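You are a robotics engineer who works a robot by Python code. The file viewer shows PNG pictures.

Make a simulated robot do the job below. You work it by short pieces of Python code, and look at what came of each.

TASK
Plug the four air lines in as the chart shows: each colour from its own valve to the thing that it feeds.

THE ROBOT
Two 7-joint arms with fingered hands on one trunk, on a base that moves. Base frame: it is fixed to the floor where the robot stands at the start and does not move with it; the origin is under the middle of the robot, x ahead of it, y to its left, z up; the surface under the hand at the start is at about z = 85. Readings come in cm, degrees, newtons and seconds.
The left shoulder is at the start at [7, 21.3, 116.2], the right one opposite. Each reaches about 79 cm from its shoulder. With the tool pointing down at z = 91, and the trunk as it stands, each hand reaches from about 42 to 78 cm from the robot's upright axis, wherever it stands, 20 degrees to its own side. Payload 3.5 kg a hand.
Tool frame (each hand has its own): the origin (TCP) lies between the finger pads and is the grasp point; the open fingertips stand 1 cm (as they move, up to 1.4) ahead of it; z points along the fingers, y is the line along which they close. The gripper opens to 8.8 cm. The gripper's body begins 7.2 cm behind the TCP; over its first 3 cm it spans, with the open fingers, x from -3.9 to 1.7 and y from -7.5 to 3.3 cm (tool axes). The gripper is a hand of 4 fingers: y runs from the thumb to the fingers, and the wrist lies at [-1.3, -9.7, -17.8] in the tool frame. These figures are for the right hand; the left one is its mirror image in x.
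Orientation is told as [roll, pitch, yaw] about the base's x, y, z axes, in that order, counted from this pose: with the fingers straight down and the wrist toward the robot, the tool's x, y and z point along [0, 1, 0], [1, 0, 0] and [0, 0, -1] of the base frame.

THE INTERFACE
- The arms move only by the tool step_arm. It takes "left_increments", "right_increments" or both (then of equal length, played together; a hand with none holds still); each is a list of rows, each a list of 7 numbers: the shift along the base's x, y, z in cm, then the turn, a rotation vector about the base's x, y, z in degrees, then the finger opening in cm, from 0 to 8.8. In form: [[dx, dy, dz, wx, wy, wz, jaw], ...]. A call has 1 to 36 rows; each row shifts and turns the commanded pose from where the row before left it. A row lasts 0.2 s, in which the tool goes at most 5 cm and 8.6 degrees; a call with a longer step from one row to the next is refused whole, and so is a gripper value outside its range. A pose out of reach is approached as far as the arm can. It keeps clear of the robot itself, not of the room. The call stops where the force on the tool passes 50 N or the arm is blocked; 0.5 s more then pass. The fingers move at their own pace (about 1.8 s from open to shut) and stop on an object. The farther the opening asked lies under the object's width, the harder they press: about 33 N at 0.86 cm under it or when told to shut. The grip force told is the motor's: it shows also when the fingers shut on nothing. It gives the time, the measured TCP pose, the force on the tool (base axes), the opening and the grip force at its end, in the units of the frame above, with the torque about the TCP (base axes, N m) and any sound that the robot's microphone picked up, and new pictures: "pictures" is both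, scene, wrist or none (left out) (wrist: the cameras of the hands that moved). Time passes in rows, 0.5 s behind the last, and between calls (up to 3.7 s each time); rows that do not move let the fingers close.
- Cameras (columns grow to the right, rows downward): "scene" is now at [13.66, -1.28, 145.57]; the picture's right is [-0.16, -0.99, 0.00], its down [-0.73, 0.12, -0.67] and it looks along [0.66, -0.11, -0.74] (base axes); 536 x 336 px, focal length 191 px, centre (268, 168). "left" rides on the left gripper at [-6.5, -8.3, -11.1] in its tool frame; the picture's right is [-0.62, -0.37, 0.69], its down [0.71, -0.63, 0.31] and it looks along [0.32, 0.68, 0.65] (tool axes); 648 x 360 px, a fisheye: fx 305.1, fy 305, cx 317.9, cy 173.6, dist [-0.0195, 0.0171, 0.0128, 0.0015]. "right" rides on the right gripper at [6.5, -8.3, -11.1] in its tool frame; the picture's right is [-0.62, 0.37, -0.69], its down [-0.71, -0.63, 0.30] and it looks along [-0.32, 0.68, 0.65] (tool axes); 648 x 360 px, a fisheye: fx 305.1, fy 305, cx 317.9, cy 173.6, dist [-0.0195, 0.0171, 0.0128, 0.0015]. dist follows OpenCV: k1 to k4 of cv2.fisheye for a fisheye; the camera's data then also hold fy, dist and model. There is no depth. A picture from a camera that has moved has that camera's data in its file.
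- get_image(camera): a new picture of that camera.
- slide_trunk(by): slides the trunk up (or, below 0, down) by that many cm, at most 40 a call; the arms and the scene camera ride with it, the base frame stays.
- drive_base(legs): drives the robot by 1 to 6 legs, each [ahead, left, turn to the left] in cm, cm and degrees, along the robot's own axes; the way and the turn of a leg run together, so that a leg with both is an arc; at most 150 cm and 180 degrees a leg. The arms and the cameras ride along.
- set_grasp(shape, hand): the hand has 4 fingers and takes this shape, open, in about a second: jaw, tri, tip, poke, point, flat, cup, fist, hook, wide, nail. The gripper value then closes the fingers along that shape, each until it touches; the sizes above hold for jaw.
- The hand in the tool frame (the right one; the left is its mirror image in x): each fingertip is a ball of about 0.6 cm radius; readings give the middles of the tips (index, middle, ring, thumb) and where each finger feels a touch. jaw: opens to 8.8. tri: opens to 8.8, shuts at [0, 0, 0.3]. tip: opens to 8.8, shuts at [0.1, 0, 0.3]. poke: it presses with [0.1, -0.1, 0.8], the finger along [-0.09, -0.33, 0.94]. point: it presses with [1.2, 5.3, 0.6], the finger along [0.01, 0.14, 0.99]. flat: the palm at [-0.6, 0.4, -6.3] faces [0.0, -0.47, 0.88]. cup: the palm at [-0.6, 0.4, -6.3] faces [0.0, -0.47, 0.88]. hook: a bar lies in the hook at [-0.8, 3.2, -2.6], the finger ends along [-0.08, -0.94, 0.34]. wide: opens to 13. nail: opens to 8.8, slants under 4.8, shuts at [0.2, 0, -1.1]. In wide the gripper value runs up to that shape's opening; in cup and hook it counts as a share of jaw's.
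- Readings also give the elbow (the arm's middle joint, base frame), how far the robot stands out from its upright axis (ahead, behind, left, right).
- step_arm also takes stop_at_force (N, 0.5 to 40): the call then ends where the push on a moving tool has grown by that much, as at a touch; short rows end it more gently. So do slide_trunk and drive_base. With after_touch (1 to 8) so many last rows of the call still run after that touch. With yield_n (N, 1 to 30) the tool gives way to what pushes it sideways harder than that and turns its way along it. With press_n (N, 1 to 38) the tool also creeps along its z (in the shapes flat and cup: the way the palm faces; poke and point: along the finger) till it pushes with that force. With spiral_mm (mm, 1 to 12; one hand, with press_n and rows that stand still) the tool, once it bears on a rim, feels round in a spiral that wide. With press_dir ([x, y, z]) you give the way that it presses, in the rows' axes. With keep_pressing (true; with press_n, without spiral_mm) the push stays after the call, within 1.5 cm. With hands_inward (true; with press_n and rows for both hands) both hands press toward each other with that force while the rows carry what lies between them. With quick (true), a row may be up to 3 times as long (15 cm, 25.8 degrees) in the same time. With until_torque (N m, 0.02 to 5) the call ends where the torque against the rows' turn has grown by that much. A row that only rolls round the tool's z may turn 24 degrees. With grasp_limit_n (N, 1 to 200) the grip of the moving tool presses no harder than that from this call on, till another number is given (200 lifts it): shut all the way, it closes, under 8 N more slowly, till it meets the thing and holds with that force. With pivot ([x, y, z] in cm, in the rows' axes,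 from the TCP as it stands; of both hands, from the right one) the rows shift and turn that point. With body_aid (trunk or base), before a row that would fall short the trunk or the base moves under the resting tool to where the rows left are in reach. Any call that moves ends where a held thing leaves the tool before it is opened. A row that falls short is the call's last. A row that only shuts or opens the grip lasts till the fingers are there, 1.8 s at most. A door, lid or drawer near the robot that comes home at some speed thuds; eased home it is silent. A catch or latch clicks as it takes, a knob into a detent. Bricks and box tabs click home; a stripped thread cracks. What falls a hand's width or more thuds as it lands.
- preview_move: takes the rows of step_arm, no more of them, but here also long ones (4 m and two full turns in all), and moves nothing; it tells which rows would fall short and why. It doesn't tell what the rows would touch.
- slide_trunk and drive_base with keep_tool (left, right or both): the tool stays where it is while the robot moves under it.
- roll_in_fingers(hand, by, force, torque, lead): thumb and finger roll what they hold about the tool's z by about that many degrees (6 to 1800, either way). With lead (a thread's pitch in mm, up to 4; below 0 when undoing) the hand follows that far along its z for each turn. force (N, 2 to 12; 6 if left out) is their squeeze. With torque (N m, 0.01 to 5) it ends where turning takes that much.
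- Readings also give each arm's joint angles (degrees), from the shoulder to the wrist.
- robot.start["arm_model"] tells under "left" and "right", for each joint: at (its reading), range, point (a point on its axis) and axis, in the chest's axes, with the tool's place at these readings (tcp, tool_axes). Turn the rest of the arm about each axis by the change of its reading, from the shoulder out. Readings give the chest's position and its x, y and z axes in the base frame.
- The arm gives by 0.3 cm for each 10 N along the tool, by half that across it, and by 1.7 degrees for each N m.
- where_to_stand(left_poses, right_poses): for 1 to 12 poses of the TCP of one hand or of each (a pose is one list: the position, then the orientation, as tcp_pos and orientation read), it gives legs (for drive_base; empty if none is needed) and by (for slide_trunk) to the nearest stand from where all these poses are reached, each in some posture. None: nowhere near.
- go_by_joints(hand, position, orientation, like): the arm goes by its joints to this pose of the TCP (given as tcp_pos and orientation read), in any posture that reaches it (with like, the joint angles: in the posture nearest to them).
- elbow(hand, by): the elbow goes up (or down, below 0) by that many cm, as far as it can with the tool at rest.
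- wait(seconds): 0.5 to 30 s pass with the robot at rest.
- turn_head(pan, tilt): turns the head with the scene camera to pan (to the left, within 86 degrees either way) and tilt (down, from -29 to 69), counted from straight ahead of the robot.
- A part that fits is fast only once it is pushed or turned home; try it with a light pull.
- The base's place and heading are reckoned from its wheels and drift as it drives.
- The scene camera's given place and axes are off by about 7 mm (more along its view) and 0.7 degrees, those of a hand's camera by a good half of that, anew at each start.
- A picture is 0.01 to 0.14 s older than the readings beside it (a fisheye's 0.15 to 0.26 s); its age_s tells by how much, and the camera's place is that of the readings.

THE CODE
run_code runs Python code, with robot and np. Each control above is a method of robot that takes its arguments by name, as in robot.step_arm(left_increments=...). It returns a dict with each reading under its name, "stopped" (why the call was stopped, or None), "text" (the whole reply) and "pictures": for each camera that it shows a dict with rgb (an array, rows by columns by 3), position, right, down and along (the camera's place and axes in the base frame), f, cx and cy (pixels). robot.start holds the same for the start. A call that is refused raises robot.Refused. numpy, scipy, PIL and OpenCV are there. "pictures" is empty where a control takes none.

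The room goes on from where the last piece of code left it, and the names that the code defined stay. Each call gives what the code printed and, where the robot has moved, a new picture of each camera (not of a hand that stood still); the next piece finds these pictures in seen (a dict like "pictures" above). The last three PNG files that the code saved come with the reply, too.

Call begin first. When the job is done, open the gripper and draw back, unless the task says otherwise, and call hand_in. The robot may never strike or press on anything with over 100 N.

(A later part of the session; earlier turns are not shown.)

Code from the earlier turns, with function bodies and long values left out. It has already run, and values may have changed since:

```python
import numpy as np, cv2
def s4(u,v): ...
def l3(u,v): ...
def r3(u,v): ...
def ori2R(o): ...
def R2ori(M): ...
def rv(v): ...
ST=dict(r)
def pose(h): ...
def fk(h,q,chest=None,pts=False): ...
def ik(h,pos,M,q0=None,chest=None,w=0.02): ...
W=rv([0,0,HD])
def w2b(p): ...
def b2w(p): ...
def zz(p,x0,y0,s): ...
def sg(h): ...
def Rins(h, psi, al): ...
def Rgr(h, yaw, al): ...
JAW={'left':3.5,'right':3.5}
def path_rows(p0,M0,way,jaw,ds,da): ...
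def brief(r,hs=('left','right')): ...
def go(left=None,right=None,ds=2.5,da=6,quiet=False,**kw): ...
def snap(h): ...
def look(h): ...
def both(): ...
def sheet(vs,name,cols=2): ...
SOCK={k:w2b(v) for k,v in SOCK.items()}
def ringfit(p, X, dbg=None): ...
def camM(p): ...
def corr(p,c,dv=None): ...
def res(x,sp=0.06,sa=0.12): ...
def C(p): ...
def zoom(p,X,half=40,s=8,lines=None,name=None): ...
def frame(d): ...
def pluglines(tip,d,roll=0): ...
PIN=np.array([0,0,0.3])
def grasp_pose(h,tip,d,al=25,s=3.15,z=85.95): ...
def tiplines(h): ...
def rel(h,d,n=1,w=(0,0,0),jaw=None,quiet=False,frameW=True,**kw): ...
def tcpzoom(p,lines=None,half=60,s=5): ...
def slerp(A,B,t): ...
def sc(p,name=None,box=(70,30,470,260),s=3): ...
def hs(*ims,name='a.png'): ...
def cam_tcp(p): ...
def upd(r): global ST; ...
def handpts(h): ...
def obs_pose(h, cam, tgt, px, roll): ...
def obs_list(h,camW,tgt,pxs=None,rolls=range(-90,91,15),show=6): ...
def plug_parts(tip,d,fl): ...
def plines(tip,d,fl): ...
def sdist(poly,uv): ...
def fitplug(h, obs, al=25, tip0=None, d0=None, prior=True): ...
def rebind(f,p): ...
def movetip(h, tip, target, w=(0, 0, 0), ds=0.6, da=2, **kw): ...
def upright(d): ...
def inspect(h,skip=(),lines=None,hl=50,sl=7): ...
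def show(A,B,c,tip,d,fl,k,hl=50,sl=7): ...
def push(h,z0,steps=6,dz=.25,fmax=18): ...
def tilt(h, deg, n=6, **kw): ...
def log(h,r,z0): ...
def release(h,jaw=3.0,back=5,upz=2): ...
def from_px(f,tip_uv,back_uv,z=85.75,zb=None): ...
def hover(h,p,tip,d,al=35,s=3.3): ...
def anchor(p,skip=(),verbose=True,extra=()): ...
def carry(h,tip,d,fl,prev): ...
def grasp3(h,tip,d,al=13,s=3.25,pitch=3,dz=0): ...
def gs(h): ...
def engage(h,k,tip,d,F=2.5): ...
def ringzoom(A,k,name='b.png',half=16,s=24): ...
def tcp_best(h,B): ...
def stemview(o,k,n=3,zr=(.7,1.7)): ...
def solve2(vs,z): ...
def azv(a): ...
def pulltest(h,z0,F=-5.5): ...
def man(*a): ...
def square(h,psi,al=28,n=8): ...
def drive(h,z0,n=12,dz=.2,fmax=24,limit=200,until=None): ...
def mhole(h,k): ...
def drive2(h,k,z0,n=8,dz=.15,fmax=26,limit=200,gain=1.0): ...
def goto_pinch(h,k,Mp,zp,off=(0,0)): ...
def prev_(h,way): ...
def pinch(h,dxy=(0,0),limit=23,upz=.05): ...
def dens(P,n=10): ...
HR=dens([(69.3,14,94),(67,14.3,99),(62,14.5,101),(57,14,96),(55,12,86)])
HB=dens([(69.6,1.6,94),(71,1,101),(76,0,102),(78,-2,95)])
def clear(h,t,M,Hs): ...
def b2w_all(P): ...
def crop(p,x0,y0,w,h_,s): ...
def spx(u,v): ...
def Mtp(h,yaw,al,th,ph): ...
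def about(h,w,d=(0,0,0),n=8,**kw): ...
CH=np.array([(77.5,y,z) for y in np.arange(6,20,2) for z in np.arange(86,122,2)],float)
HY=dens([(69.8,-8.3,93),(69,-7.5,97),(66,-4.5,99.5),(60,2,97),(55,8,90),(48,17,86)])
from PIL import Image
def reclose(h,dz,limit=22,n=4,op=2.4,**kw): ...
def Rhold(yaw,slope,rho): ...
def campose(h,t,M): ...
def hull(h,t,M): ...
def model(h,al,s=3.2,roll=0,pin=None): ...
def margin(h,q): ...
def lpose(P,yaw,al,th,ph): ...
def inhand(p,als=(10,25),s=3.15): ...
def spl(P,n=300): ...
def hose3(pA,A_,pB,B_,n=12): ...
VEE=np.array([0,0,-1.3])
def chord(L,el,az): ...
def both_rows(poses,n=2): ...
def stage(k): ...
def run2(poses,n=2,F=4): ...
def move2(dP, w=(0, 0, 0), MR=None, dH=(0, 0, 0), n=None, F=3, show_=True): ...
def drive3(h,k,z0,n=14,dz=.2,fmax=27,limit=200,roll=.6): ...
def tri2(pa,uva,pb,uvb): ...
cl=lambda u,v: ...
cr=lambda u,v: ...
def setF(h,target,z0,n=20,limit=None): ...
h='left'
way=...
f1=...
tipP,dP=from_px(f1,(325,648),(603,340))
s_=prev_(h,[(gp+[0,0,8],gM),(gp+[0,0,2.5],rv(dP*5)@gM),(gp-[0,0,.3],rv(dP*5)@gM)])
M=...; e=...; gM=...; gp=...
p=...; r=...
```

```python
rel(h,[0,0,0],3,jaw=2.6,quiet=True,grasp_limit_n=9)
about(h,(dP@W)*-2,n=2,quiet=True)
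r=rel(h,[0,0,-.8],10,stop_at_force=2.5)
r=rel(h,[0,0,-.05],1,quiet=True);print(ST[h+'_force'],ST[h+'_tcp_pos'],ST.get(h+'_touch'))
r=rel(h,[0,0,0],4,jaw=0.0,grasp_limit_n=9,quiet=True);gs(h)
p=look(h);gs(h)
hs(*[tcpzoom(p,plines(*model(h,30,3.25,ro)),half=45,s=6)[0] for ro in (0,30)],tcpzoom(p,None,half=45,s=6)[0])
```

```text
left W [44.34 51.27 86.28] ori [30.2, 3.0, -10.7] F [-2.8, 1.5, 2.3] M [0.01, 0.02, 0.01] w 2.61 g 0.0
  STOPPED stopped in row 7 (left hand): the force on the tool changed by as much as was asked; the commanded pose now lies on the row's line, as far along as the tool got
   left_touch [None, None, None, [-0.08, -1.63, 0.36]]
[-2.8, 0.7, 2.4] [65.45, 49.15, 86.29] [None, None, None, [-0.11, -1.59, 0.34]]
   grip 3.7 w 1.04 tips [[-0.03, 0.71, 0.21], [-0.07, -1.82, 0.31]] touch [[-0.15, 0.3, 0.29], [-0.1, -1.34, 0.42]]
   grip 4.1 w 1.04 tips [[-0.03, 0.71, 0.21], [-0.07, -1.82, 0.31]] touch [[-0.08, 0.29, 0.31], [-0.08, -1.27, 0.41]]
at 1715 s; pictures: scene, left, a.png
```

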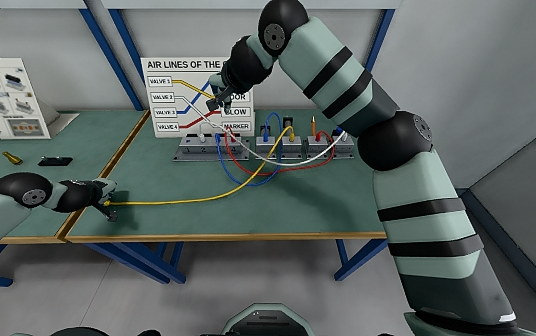

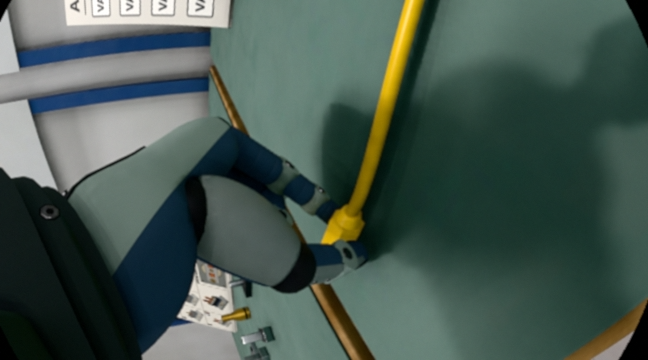

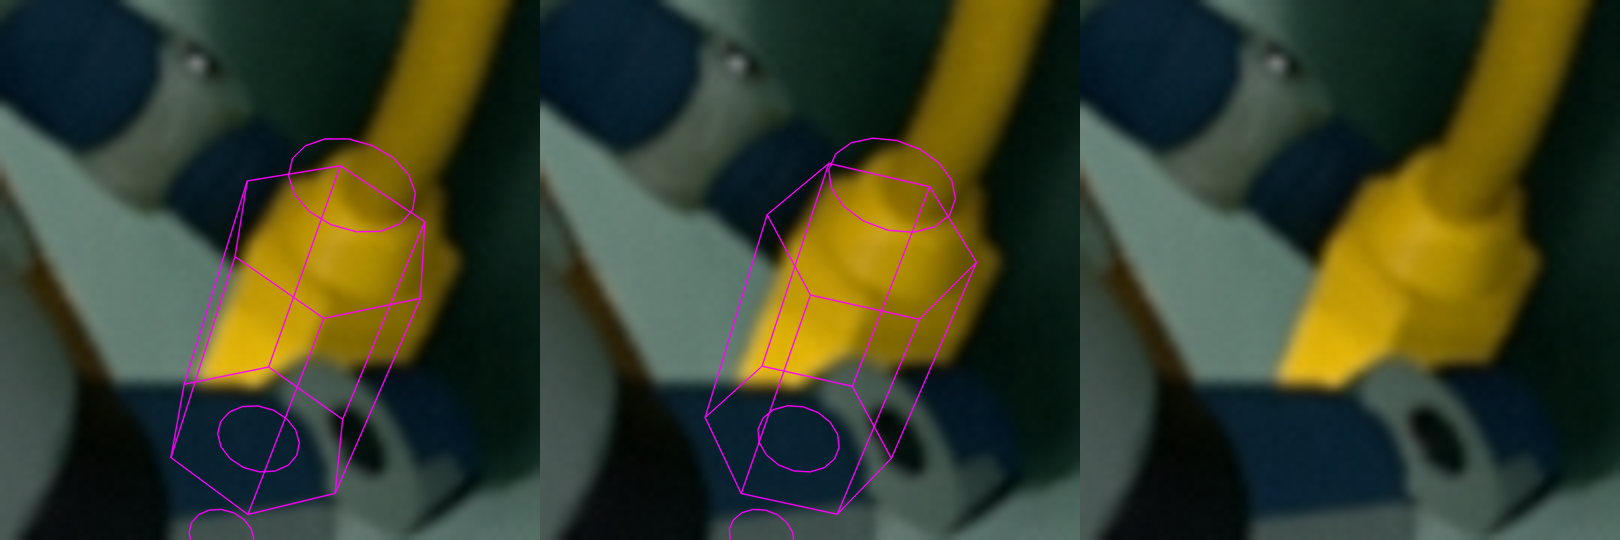

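```python
rel(h,[-.25,0,0],3,jaw=2.8,quiet=True,grasp_limit_n=9)
rel(h,[-.27,0,.15],2,quiet=True)
r=rel(h,[0,0,-.8],10,stop_at_force=2.5)
print(ST[h+'_force'],ST[h+'_tcp_pos'],ST.get(h+'_touch'))
r=rel(h,[0,0,0],4,jaw=0.0,grasp_limit_n=9,quiet=True);gs(h)
p=look(h);gs(h)
hs(*[tcpzoom(p,plines(*model(h,30,3.25,ro)),half=45,s=6)[0] for ro in (0,30)],tcpzoom(p,None,half=45,s=6)[0])
```

```text
left W [43.97 51.16 86.15] ori [30.2, 3.0, -10.7] F [-0.1, 0.2, 1.1] M [0.01, 0.01, 0.02] w 2.62 g 0.0
  STOPPED stopped in row 6 (left hand): the force on the tool changed by as much as was asked; the commanded pose now lies on the row's line, as far along as the tool got
   left_touch [[-0.22, 2.27, 1.04], None, None, None]
[-0.1, 0.2, 1.1] [65.06, 49.09, 86.15] [[-0.22, 2.27, 1.04], None, None, None]
   grip 3.6 w 1.15 tips [[0.02, 1.09, 0.27], [0.06, -1.27, 0.2]] touch [[0.0, 0.85, 0.29], [-0.14, -0.87, 0.35]]
   grip 3.6 w 1.19 tips [[0.02, 1.09, 0.27], [0.06, -1.27, 0.2]] touch [[-0.06, 0.64, 0.28], [-0.11, -0.91, 0.36]]
at 1722 s; pictures: scene, left, a.png
```

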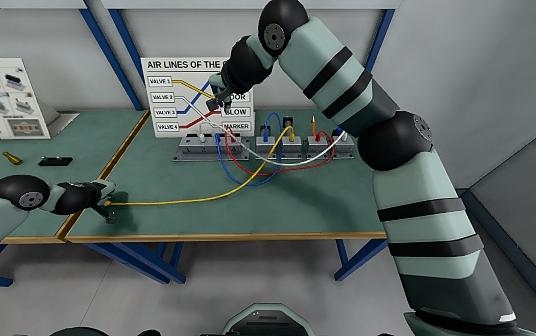

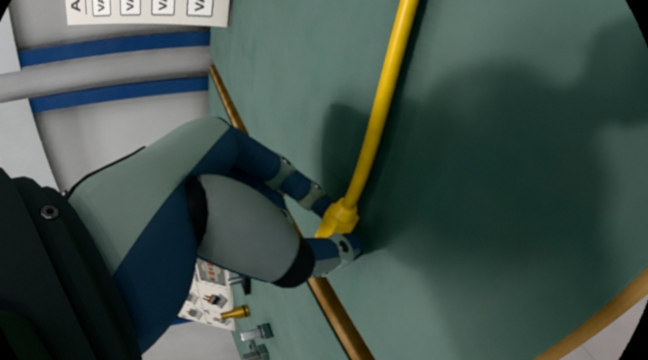

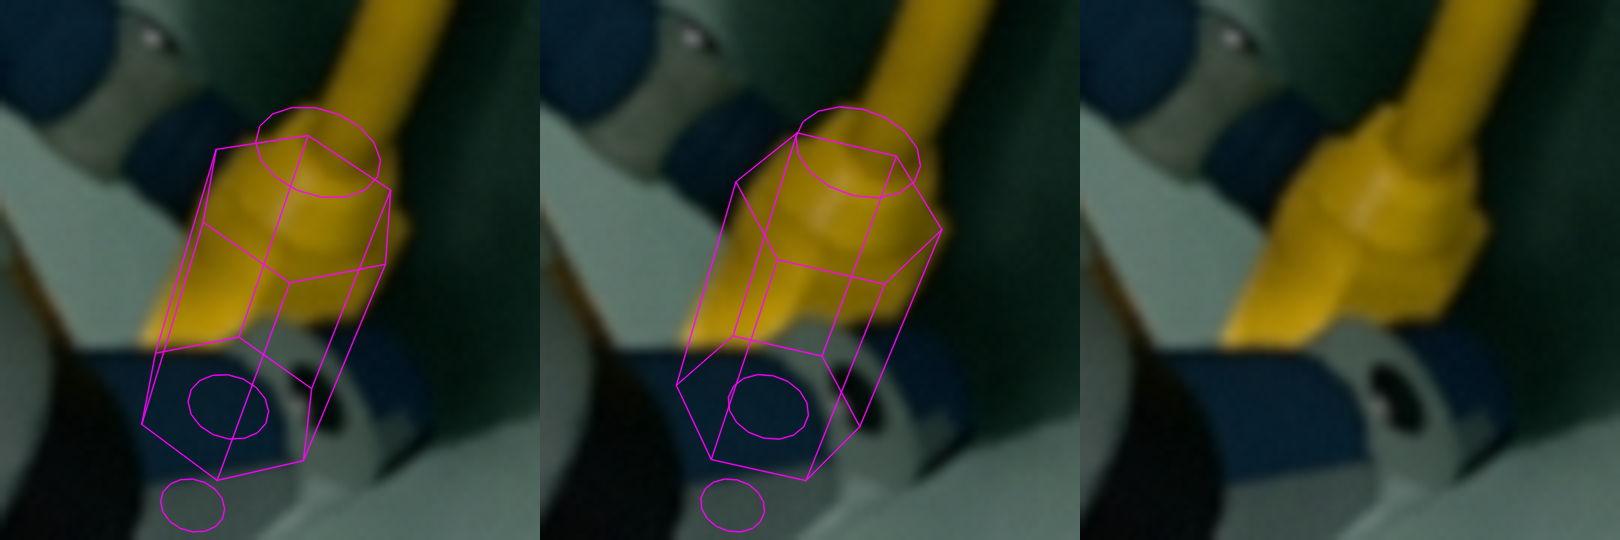

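```python
r=rel(h,[0,0,0],3,grasp_limit_n=15,quiet=True);gs(h)
r=rel(h,[0,0,1.5],5,quiet=True);gs(h)
r=rel(h,[0,0,0],3,grasp_limit_n=21,quiet=True);gs(h)
p=look(h);gs(h)
hs(*[tcpzoom(p,plines(*model(h,30,3.25,ro)),half=45,s=6)[0] for ro in (0,30)],tcpzoom(p,None,half=45,s=6)[0])
```

```text
grip 6.1 w 1.2 tips [[0.02, 1.09, 0.27], [0.06, -1.27, 0.2]] touch [[-0.01, 0.64, 0.17], [-0.05, -0.94, 0.28]]
   grip 6.7 w 1.19 tips [[0.02, 1.09, 0.27], [-0.13, -1.26, 0.18]] touch [[-0.04, 0.66, 0.2], [-0.12, -0.92, 0.32]]
   grip 9.4 w 1.06 tips [[0.02, 1.09, 0.27], [-0.05, -1.18, 0.32]] touch [[-0.03, 0.82, 0.27], [-0.25, -0.82, 0.27]]
   grip 9.6 w 1.06 tips [[0.02, 1.09, 0.27], [-0.17, -1.23, 0.25]] touch [[0.02, 0.8, 0.33], [-0.15, -0.87, 0.33]]
at 1726 s; pictures: scene, left, a.png
```

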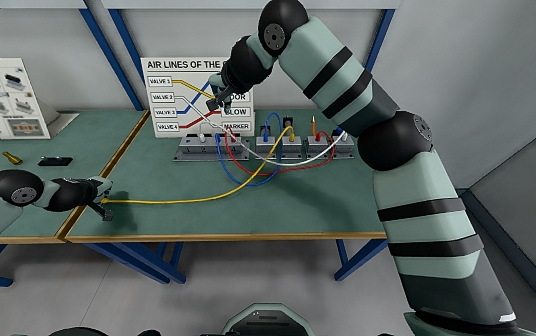

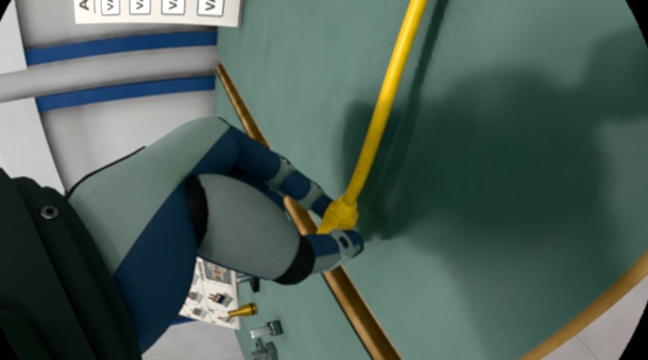

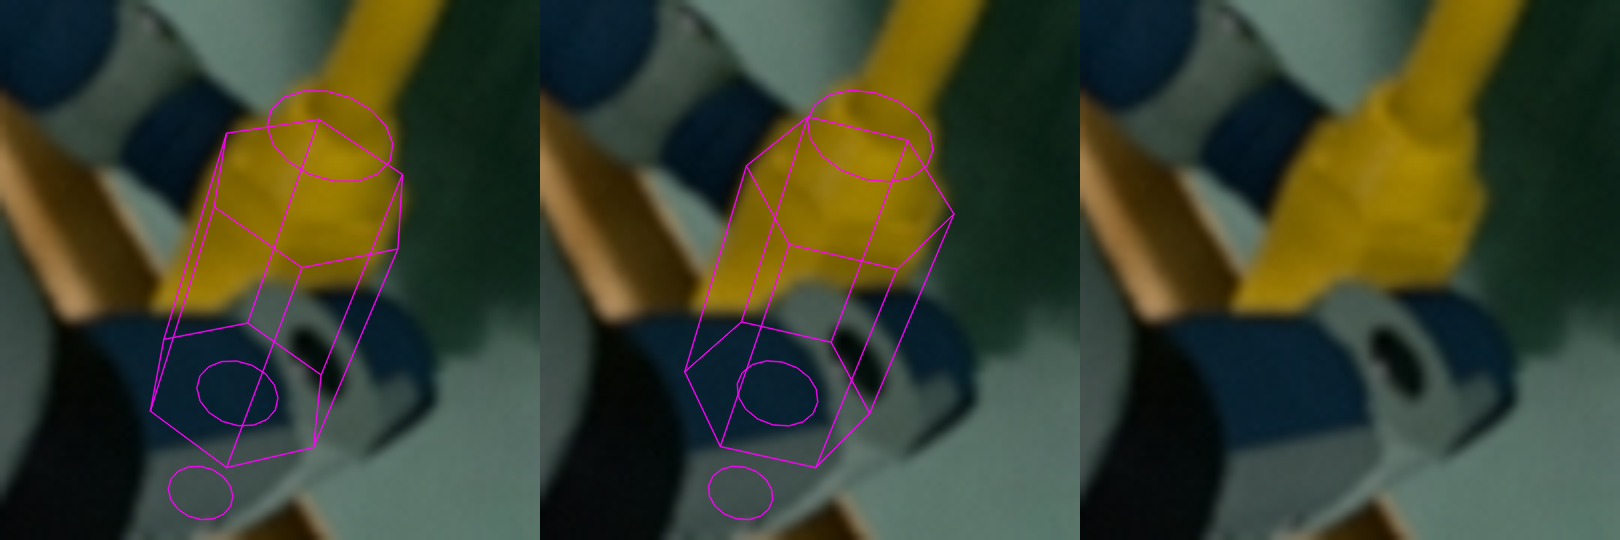

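```python
way=[lpose([49,49.5,90],-10,30,0,0),lpose([55,45,93],-22,30,12,5),lpose([59,41,94.5],-25,30,35,12)]
s_=prev_(h,way);print(s_)
if s_.startswith('every'):
    go(left=way,ds=.7,da=2.2,stop_at_force=4);gs(h)
    pl=look('left');hs(*inhand(pl,(15,30),s=3.25),tcpzoom(pl,None,half=42,s=6)[0],name='c.png')
```

```text
every row is in reach
  left W [59.1  41.11 94.92] ori [-5.7, -9.6, -27.7] F [0.6, -0.1, 0.6] M [0.03, -0.01, -0.04] w 1.06 g 9.2
   left_touch [[-0.02, 0.71, 0.24], None, None, [-0.1, -0.72, 0.3]]
   grip 9.2 w 1.06 tips [[-0.02, 1.08, 0.34], [-0.03, -1.17, 0.21]] touch [[-0.02, 0.71, 0.24], [-0.1, -0.72, 0.3]]
at 1735 s; pictures: scene, left, c.png
```

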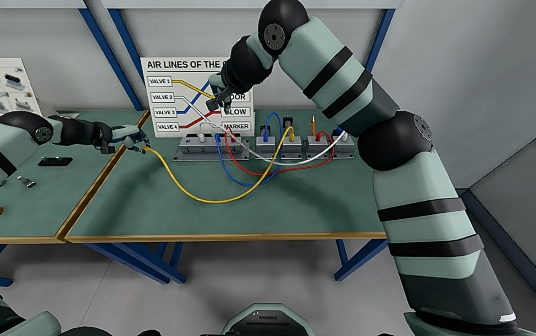

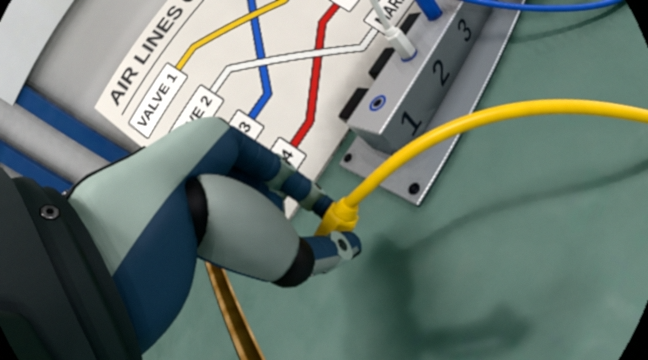

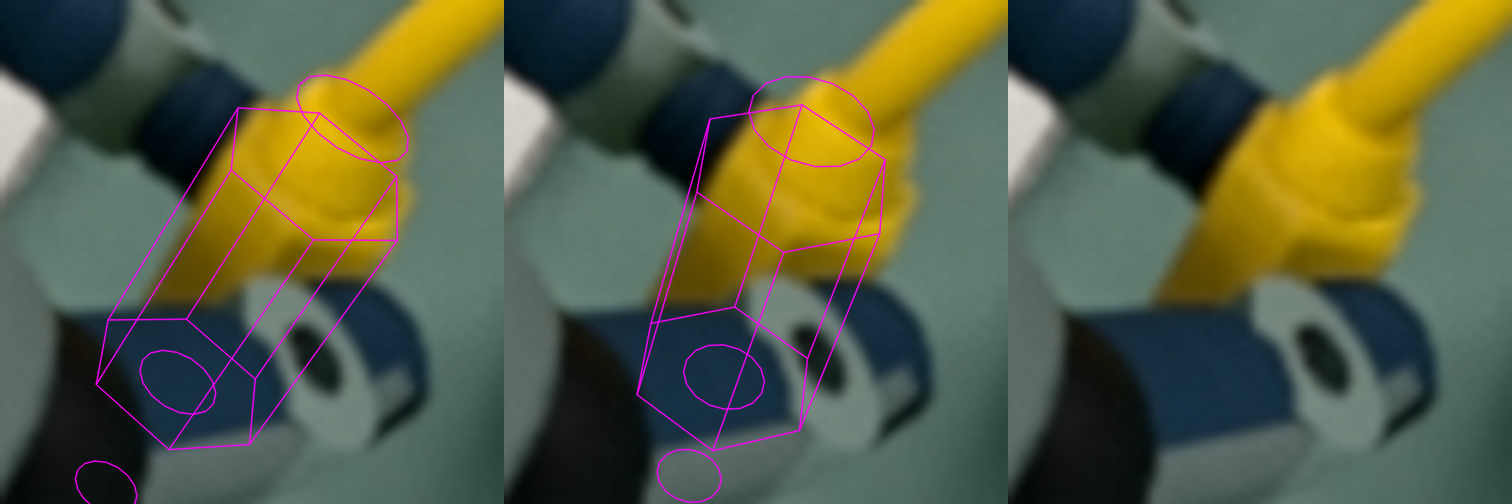

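```python
HW=dens([(69,25.5,94),(68.3,24,99),(66,19,101.5),(63.5,14,100.7),(59,6,94.5),(57,-2,91),(60,-14,94),(66,-24,102),(69.8,-28,96)])
ML=Rins('left',70,17); tL=SOCK['v1']+[0,0,4]-ML@PIN; PL=hull('left',tL,ML)
C1={}
for az,dist,el in ((18,24,26),(30,25,26),(42,25,27),(52,26,27),(60,26,32),(88,27,35)):
    cam=SOCK['v1']-W@chord(dist,-el,az); best=[]
    for px in ((178,320),(120,250),(100,200)):
        for ro in range(-90,91,15):
            t_,M_=obs_pose('right',cam,SOCK['v1']+[0,0,1],px,ro); cl_=clear('right',t_,M_,[PL,HW,HR,HY,CH])
            if min(cl_)<2.5 or b2w_all(t_+handpts('right')@M_.T)[:,2].min()<89: continue
            q,e=ik('right',t_,M_)
            if e<.05: best.append((min(margin('right',q),15)+2*min(min(cl_),5),px,ro,t_,M_,cl_,q))
    best.sort(key=lambda o:-o[0])
    if best:
        o=best[0];C1[az]=(o[3],o[4]);print(az,b2w(cam).round(),o[1],o[2],b2w(o[3]).round(1),o[5],o[6].round())
    else: print(az,'none')
ch=(np.array(ST['chest position']),np.array(ST['chest axes']).T)
for dz in (0,6,12,17):
    c2=(ch[0]+[0,0,dz],ch[1]); out=[]
    for Hh_,M_ in (([68.5,28,104],Rhold(40,30,44)),([67,26.5,103.5],Rhold(40,25,48))):
        q,e=ik('right',w2b(Hh_)-M_@VEE,M_,chest=c2,q0=np.array([98,-18,80,30,10,10,-100.])); out.append((round(e,2),q.round().tolist()))
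    print(dz,out,round(ik('left',tL-[0,0,2],Rins('left',70,30),chest=c2)[1],2))
```

```text
18 [ 48.  25. 100.] (120, 250) -60 [ 63.5  25.7 102.7] [9.2, 5.3, 6.6, 14.7, 14.9] [ 92. -14.  78.  60.  -6.  46. -97.]
30 [ 49.  20. 101.] (120, 250) -75 [ 63.1  26.3 103.7] [8.3, 5.4, 6.1, 13.4, 16.0] [  97.   -9.   75.   61.   -4.   23. -104.]
42 [ 52.  16. 101.] (100, 200) -90 [ 64.4  25.2 104.9] [9.4, 3.9, 5.5, 12.3, 13.7] [ 101.   -8.   69.   57.   -6.    8. -111.]
52 [ 55.  13. 102.] (100, 200) -90 [ 65.   23.8 105.3] [11.6, 3.1, 4.0, 10.0, 12.3] [ 100.   -7.   66.   49.  -13.   -9. -110.]
60 [ 58.  12. 104.] (100, 200) -45 [ 71.2  19.7 102.6] [13.6, 2.6, 2.6, 6.6, 3.6] [ 91. -13.  78.  23.  -2. -19. -82.]
88 none
0 [(np.float64(2.17), [89.0, -23.0, 94.0, 32.0, 8.0, 19.0, -122.0]), (np.float64(0.01), [93.0, -22.0, 79.0, 35.0, 4.0, 17.0, -102.0])] 0.0
6 [(np.float64(2.38), [83.0, -23.0, 91.0, 32.0, 1.0, 19.0, -125.0]), (np.float64(0.04), [82.0, -23.0, 84.0, 30.0, -3.0, 16.0, -115.0])] 0.0
12 [(np.float64(3.16), [76.0, -23.0, 87.0, 30.0, -5.0, 17.0, -127.0]), (np.float64(1.04), [73.0, -23.0, 85.0, 28.0, -10.0, 13.0, -123.0])] 0.0
17 [(np.float64(4.24), [70.0, -23.0, 85.0, 28.0, -9.0, 15.0, -129.0]), (np.float64(2.33), [67.0, -23.0, 85.0, 26.0, -14.0, 10.0, -127.0])] 0.0
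at 1735 s; pictures: none, as the robot has not moved
```

```python
JAW['right']=3.6
way=[(w2b([55,15,112]),Rhold(22,0,42))]
s_=prev_('right',way);print(s_)
if s_.startswith('every'): go(right=way,ds=1,da=3,stop_at_force=4)
way=[lpose([60,37,98],-14,30,38,10),lpose([60,33.5,101],-2,30,46,6)]
s_=prev_('left',way);print(s_)
if s_.startswith('every'):
    go(left=way,ds=.5,da=1.5,stop_at_force=4);gs('left')
    pl=look('left');pr=snap('right')
    hs(*inhand(pl,(0,15),s=3.25),tcpzoom(pl,None,half=42,s=6)[0],name='c.png')
    Image.fromarray(crop(pl,324,0,324,300,4)).save('a.png')
    Image.fromarray(crop(pr,0,60,324,300,4)).save('b.png')
```

```text
every row is in reach
  right W [ 54.94  14.89 112.09] ori [0.3, -42.2, 12.5] F [-0.3, 0.1, 0.2] M [-0.01, 0.02, 0.0] w 3.21 g 0.1
   left_touch [[-0.03, 0.72, 0.3], None, None, [-0.13, -0.84, 0.33]]
every row is in reach
  left W [ 59.92  33.44 101.47] ori [-16.2, -3.9, -7.5] F [0.1, -0.1, -0.9] M [0.0, -0.01, 0.0] w 1.02 g 10.1
   left_touch [[-0.08, 0.74, 0.26], None, None, [-0.1, -0.81, 0.24]]
   grip 10.1 w 1.02 tips [[-0.03, 1.03, 0.39], [-0.07, -1.23, 0.22]] touch [[-0.08, 0.74, 0.26], [-0.1, -0.81, 0.24]]
at 1743 s; pictures: scene, right, left, c.png, a.png, b.png
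```

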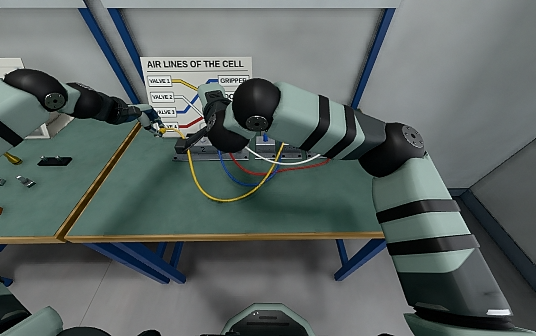

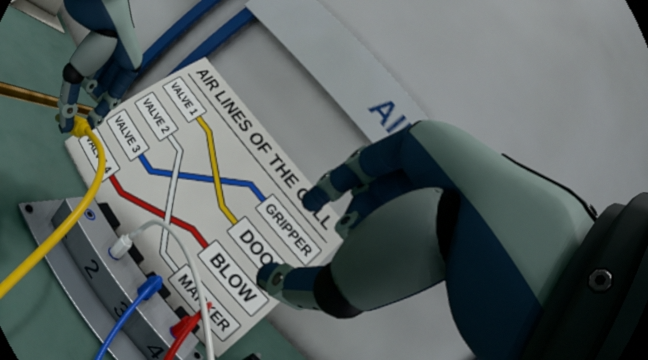

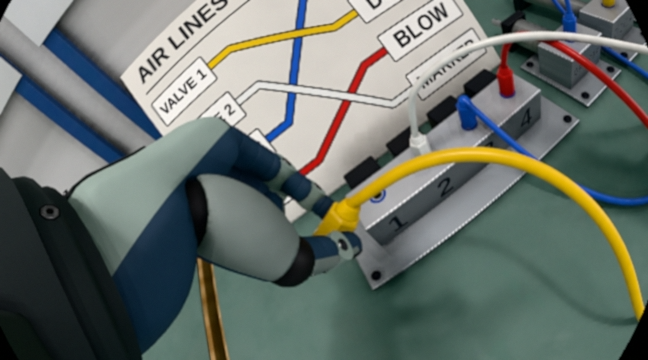

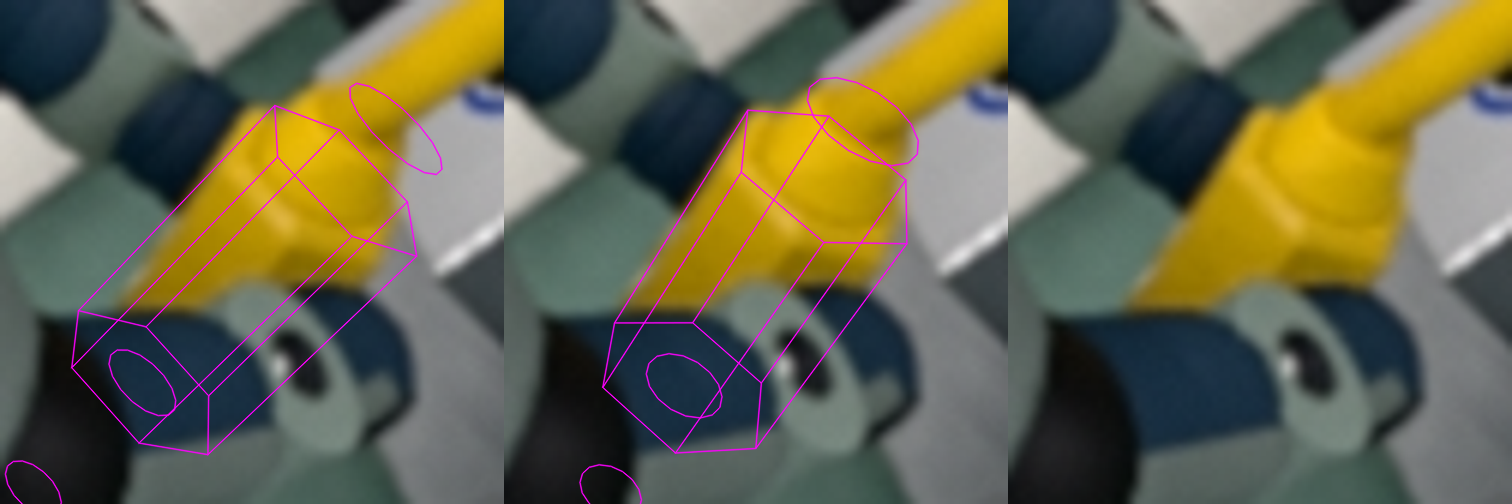

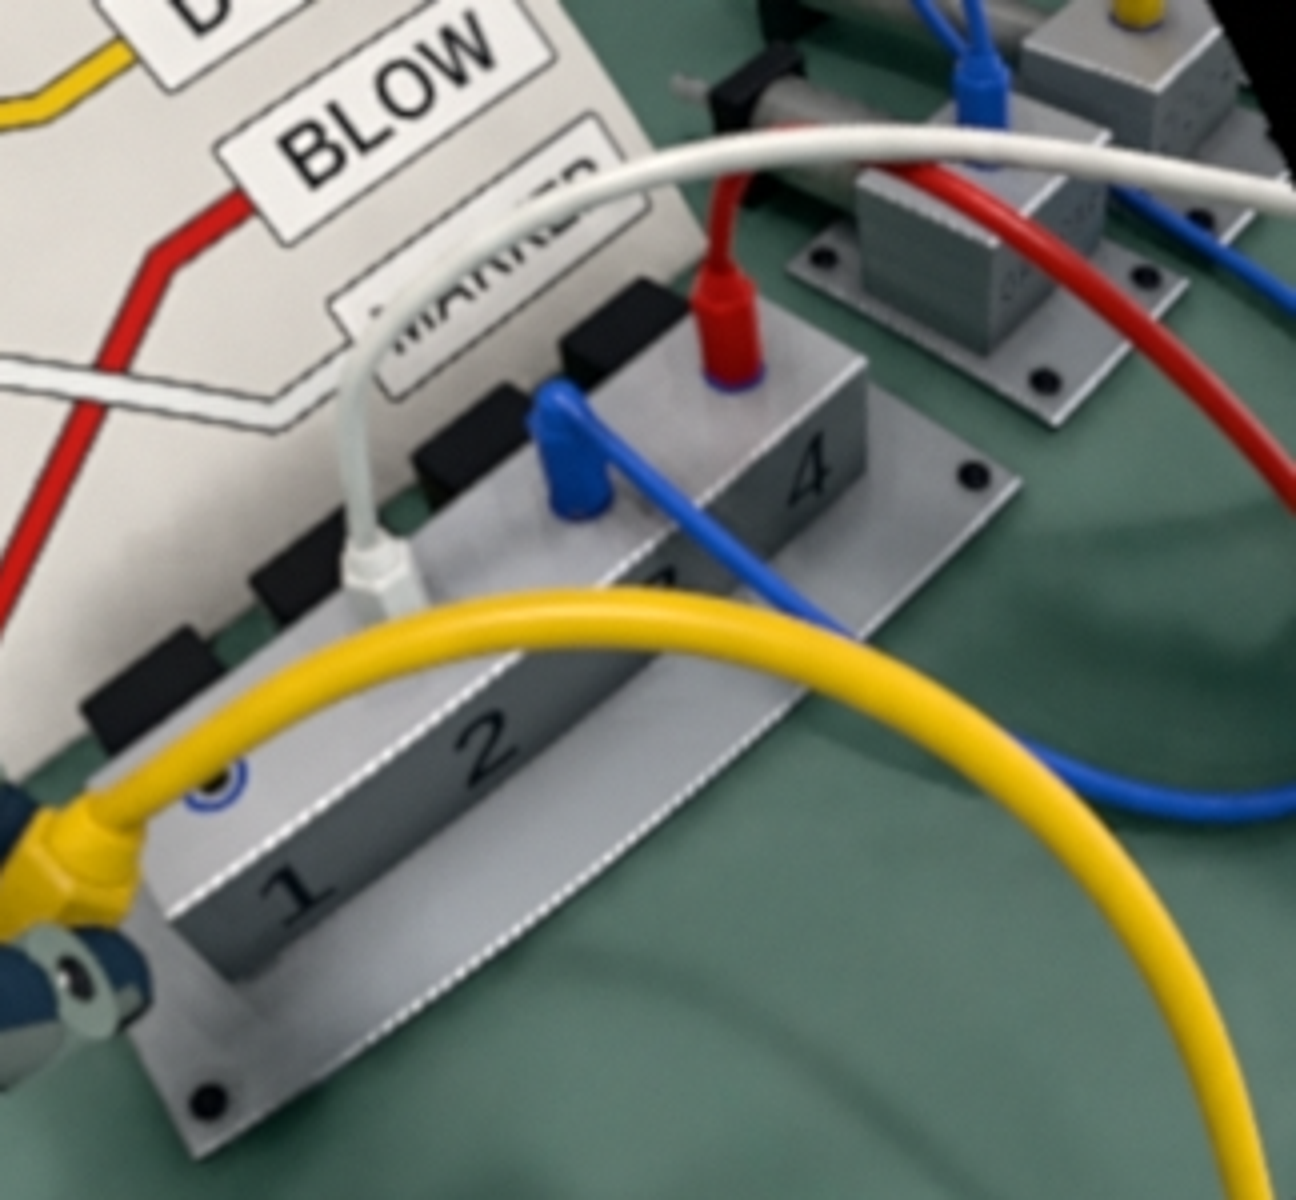

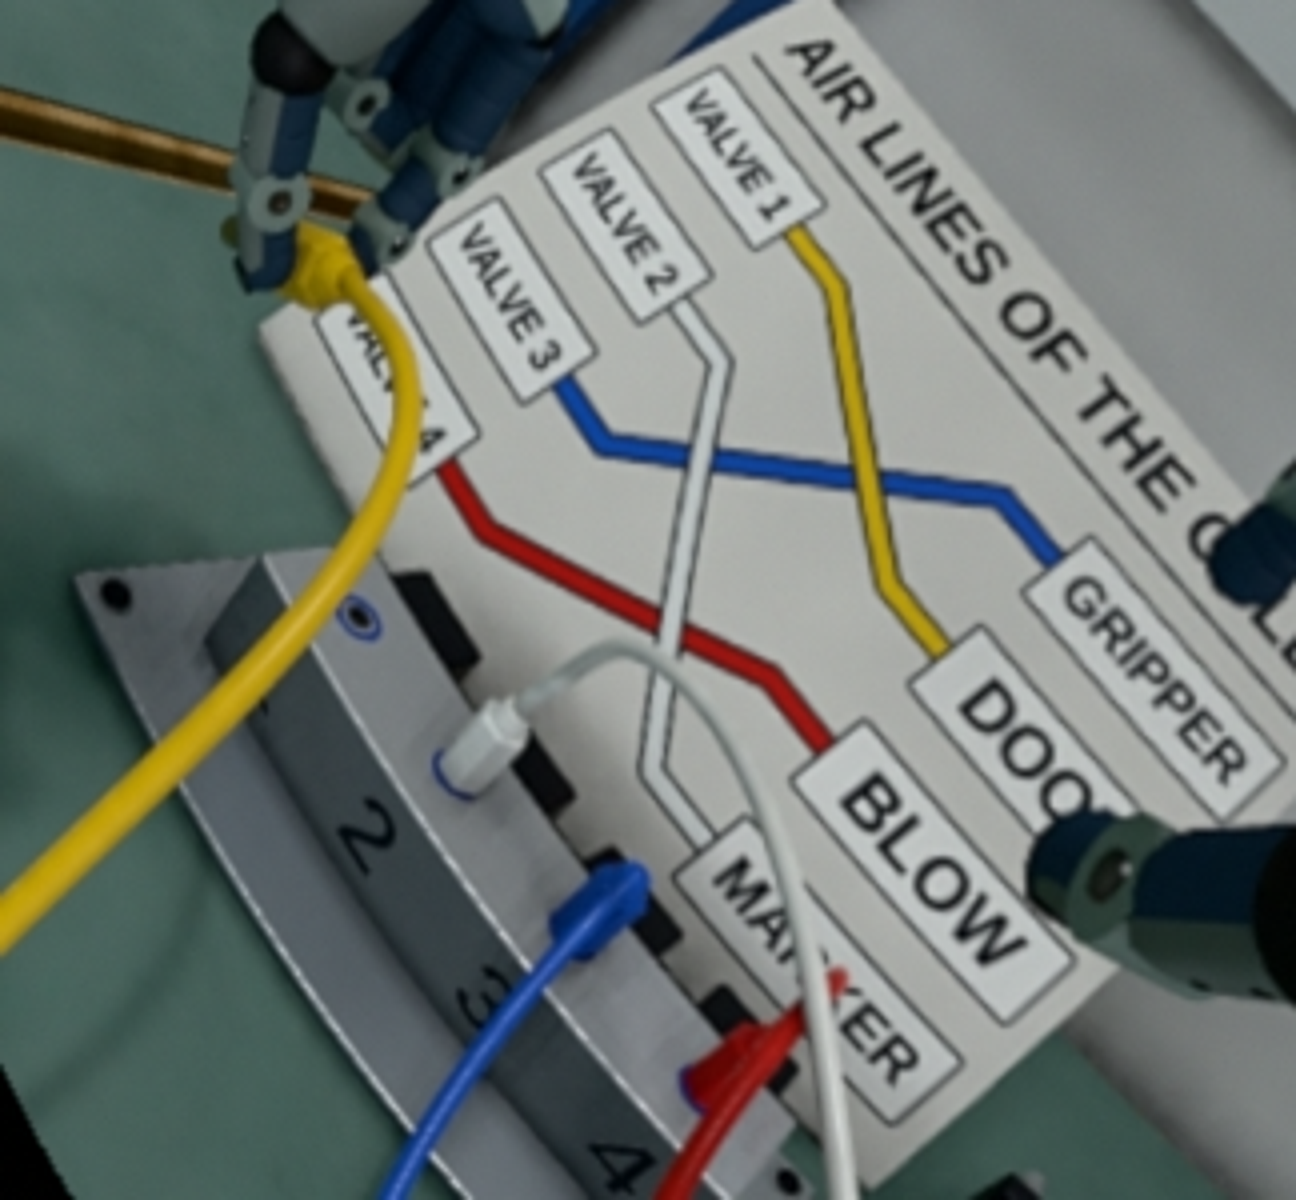

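```python
LA=np.array([(112,808),(280,690),(450,630),(620,617),(850,670),(1050,800),(1180,990),(1250,1195)])/4+[324,0]-.375
RB_=np.array([(345,280),(395,340),(407,420),(380,520),(300,625),(170,765),(2,925)])/4+[0,60]-.375
Hs=hose3(pl,LA,pr,RB_,n=16);print(Hs.round(2))
sc_=snap('scene');Image.fromarray(crop(sc_,130,90,200,130,6)).save('a.png')
print(b2w(C(pl)['position']))
```

```text
[[ 71.29  34.04  88.26   0.  ]
 [ 59.62  30.72 102.56   0.01]
 [ 62.75  29.4   98.64   0.  ]
 [ 58.84  28.62 103.04   0.  ]
 [ 58.64  27.59 102.68   0.  ]
 [ 56.79  27.3  104.43   0.  ]
 [ 57.28  25.93 102.57   0.  ]
 [ 56.51  25.23 102.35   0.  ]
 [ 55.65  24.65 102.12   0.  ]
 [ 54.75  24.16 101.81   0.  ]
 [ 53.85  23.74 101.33   0.  ]
 [ 52.94  23.35 100.61   0.01]
 [ 52.    23.02  99.62   0.  ]
 [ 50.97  22.74  98.44   0.01]
 [ 49.87  22.63  97.27   0.15]
 [ 48.87  23.2   97.36   1.25]]
[ 50.82  30.19 113.09]
at 1743 s; pictures: a.png
```

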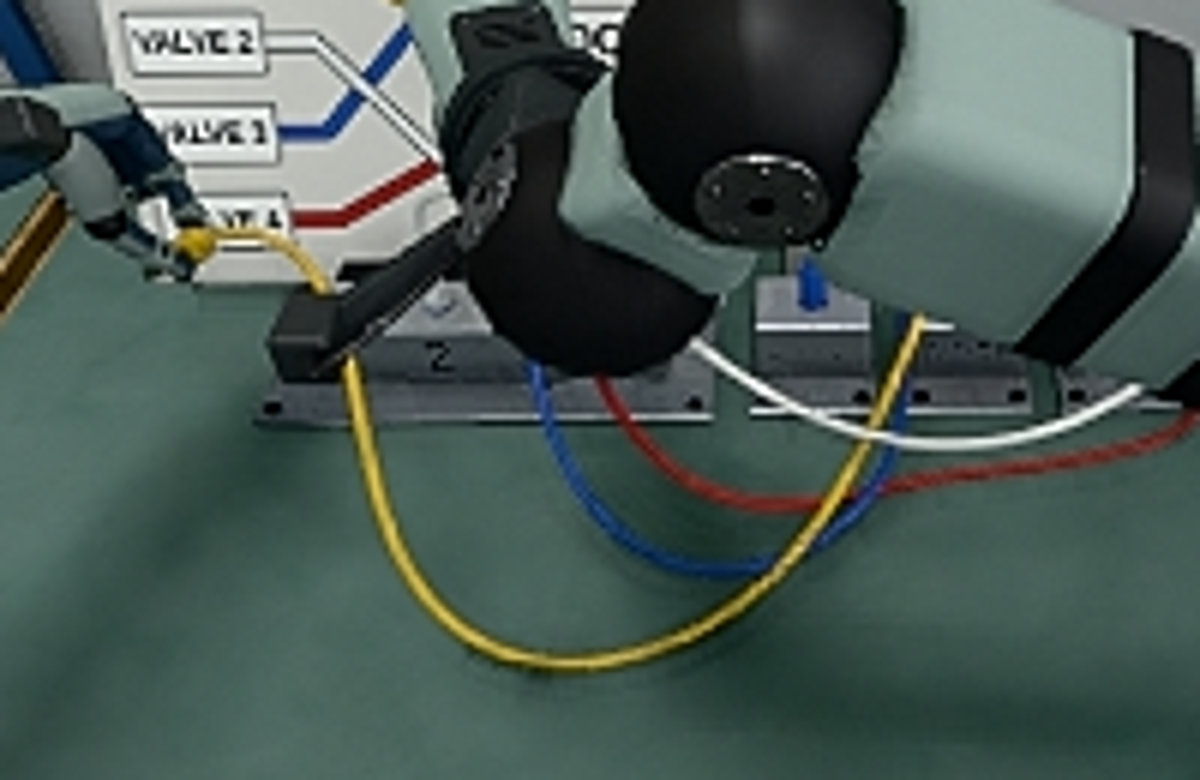

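```python
HYl=dens([(68.8,31.4,96),(67.8,30.8,100),(65,29.2,102.5),(61,27,101.5),(56,24.5,96),(51,22,89),(46,18,86),(46,10,87),(52,3,90),(60,-1,96.5),(66,-4.5,99.5)])
HBl=dens([(69.1,19.7,90),(69.1,19.7,93.5),(64,19.3,91),(58,18,87)])
HWp=dens([(69,25.5,90),(69,25.5,94)])
ML=Rins('left',60,15); tL=SOCK['v1']+[0,0,4]-ML@PIN; PL=hull('left',tL,ML)
C1={}
for az in (40,48,56,64,72,80,90,100):
  for dist,el in ((28,22),(29,30),(28,40)):
    cam=SOCK['v1']-W@chord(dist,-el,az); best=[]
    los=np.linspace(b2w(cam),b2w(SOCK['v1'])+[0,0,.7],60)[:-3]
    lc=[round(float(np.min(np.linalg.norm(los[:,None]-H_[None],axis=2))),1) for H_ in (HW,HR,HYl,HBl,HWp)]
    if min(lc)<1.0: continue
    for px in ((178,320),(120,250),(100,180)):
        for ro in range(-90,91,15):
            t_,M_=obs_pose('right',cam,SOCK['v1']+[0,0,1],px,ro); cl_=clear('right',t_,M_,[PL,HW,HR,HYl,CH,HB])
            if min(cl_)<3 or b2w_all(t_+handpts('right')@M_.T)[:,2].min()<89: continue
            q,e=ik('right',t_,M_)
            if e<.05: best.append((min(margin('right',q),15)+2*min(min(cl_),5),px,ro,t_,M_,cl_,q))
    best.sort(key=lambda o:-o[0])
    if best:
        o=best[0];C1[az,el]=(o[3],o[4]);print(az,el,b2w(cam).round(),'los',lc,o[1],o[2],b2w(o[3]).round(1),o[5],o[6].round())
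    else: print(az,el,'none',lc)
```

```text
40 22 [ 49.  15. 100.] los [5.0, 6.1, 2.9, 7.2, 4.6] (100, 180) -90 [ 61.6  22.  105.3] [10.6, 4.7, 5.1, 5.8, 15.8, 18.9] [ 105.   -0.   65.   77.  -12.   27. -112.]
40 30 [ 50.  15. 104.] los [4.8, 7.3, 2.6, 8.0, 4.6] (120, 250) -75 [ 62.2  23.8 106.1] [10.5, 5.4, 6.7, 5.1, 15.6, 18.0] [103.  -2.  73.  65.  -2.   8. -97.]
40 40 [ 52.  18. 108.] los [4.6, 8.6, 2.1, 8.9, 4.6] (178, 320) -30 [ 65.7  24.6 104.9] [11.2, 4.3, 3.7, 4.5, 8.5, 15.0] [ 95.  -8.  79.  48.   0.   2. -63.]
48 22 [ 51.  12. 100.] los [4.4, 3.6, 4.8, 6.0, 4.1] (120, 250) -90 [ 60.8  23.6 104.4] [9.5, 5.0, 4.7, 3.7, 16.2, 16.5] [ 102.   -1.   64.   63.  -19.   -5. -111.]
48 30 [ 52.  13. 104.] los [4.2, 5.1, 4.2, 7.1, 4.1] (120, 250) -90 [ 61.6  24.6 106.2] [9.3, 5.7, 6.8, 4.7, 15.7, 17.8] [ 105.   -5.   68.   55.   -6.  -14. -106.]
48 40 [ 54.  15. 108.] los [4.1, 6.8, 3.6, 8.2, 4.1] (100, 180) -60 [ 68.7  20.9 106. ] [14.8, 3.2, 6.3, 9.2, 7.0, 14.6] [104. -11.  76.  42.  16.  -1. -84.]
56 22 [ 54.  10. 100.] los [3.7, 1.3, 5.0, 4.9, 3.5] (120, 250) -90 [ 61.9  22.6 104.4] [10.9, 3.4, 3.2, 4.6, 14.6, 12.8] [  98.   -3.   64.   50.  -23.  -23. -110.]
56 30 [ 55.  11. 104.] los [3.5, 2.9, 4.7, 6.1, 3.4] (120, 250) -90 [ 62.6  23.6 106.2] [10.5, 4.5, 5.8, 5.3, 13.8, 14.4] [ 101.   -8.   68.   40.  -11.  -31. -107.]
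56 40 [ 57.  14. 108.] los [3.5, 4.9, 4.2, 7.4, 3.5] (100, 180) -30 [ 70.7  17.3 102.6] [15.5, 3.4, 3.0, 12.2, 3.1, 9.6] [101.  -8.  75.  39.  17.  -2. -62.]
64 22 [ 57.   8. 100.] los [2.7, 1.0, 5.0, 4.0, 2.8] (100, 180) -75 [ 68.   18.5 104.3] [15.0, 3.2, 3.4, 5.4, 9.0, 7.9] [  92.   -2.   70.   40.  -22.  -22. -101.]
64 40 none [2.8, 3.6, 4.2, 6.7, 2.8]
72 40 none [1.1, 3.5, 4.2, 6.1, 2.2]
80 22 none [1.6, 1.9, 5.0, 2.3, 1.2]
100 40 none [1.1, 6.1, 4.2, 5.3, 1.3]
at 1743 s; pictures: none, as the robot has not moved
```

```python
HYn=spl([(59.8,31.8,102),(58.95,28.7,102.85),(57.28,25.93,102.57),(55.65,24.65,102.12),(53.85,23.74,101.33),(52,23.02,99.62),(49.9,22.4,97),(47,21.5,91)],80)
sl_=np.r_[0,np.cumsum(np.linalg.norm(np.diff(HYn,axis=0),axis=1))]
i=int(np.argmin(np.abs(sl_-9.2)));Hc=HYn[i];u=HYn[i-2]-HYn[i+2];u/=np.linalg.norm(u);print(Hc,u)
PL=hull('left',*pose('left'))
for yr,sl,rho in ((0,-12,45),(-8,-12,45),(-8,-12,35),(-15,-12,40)):
    M=Rhold(yr,sl,rho); t=w2b(Hc)-M@[0,0,-1.3]; q,e=ik('right',t,M)
    print('R',yr,sl,rho,'u_tool',((W@u)@M).round(2),q.round(),round(e,2),clear('right',t,M,[PL,HR,HW,HYn[i+22:]]),clear('right',t-M[:,2]*5.3,M,[PL,HR,HW,HYn]))
```

```text
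[ 55.17  24.37 101.96] [0.84 0.45 0.31]
R 0 -12 45 u_tool [0.51 0.74 0.45] [ 83. -23.  92.  66.   1.  87. -79.] 0.0 [5.4, 9.1, 9.5, 3.3] [4.6, 12.8, 13.4, 2.8]
R -8 -12 45 u_tool [0.62 0.67 0.41] [ 83. -23.  92.  66.   0.  93. -78.] 2.0 [5.1, 9.4, 9.3, 3.7] [4.0, 13.1, 13.6, 2.9]
R -8 -12 35 u_tool [0.62 0.73 0.29] [ 79. -23. 103.  66.   3.  92. -85.] 1.88 [5.3, 8.8, 9.1, 4.0] [4.3, 12.6, 12.8, 3.0]
R -15 -12 40 u_tool [0.7  0.63 0.32] [ 81. -23.  97.  66.  -0.  97. -81.] 3.64 [4.9, 9.3, 9.1, 4.1] [3.6, 13.0, 13.3, 3.0]
at 1743 s; pictures: none, as the robot has not moved
```

```python
way=[lpose([60,32.5,101.5],22,30,52,0)]
s_=prev_('left',way);print(s_)
if s_.startswith('every'):
    go(left=way,ds=.4,da=1.3,stop_at_force=4);gs('left')
    pl=look('left');pr=snap('right')
    hs(*inhand(pl,(0,15),s=3.25),tcpzoom(pl,None,half=42,s=6)[0],name='c.png')
    Image.fromarray(crop(pl,324,60,324,300,4)).save('a.png')
    Image.fromarray(crop(pr,0,60,324,300,4)).save('b.png')
```

```text
every row is in reach
  left W [ 59.96  32.58 101.8 ] ori [-22.1, 0.1, 12.5] F [-0.5, 0.2, -0.4] M [0.0, -0.01, -0.01] w 1.01 g 9.9
   left_touch [[-0.01, 0.7, 0.32], None, None, [-0.12, -0.8, 0.35]]
   grip 9.9 w 1.01 tips [[-0.04, 1.1, 0.35], [-0.07, -1.23, 0.22]] touch [[-0.01, 0.7, 0.32], [-0.12, -0.8, 0.35]]
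at 1747 s; pictures: scene, left, c.png, a.png, b.png
```

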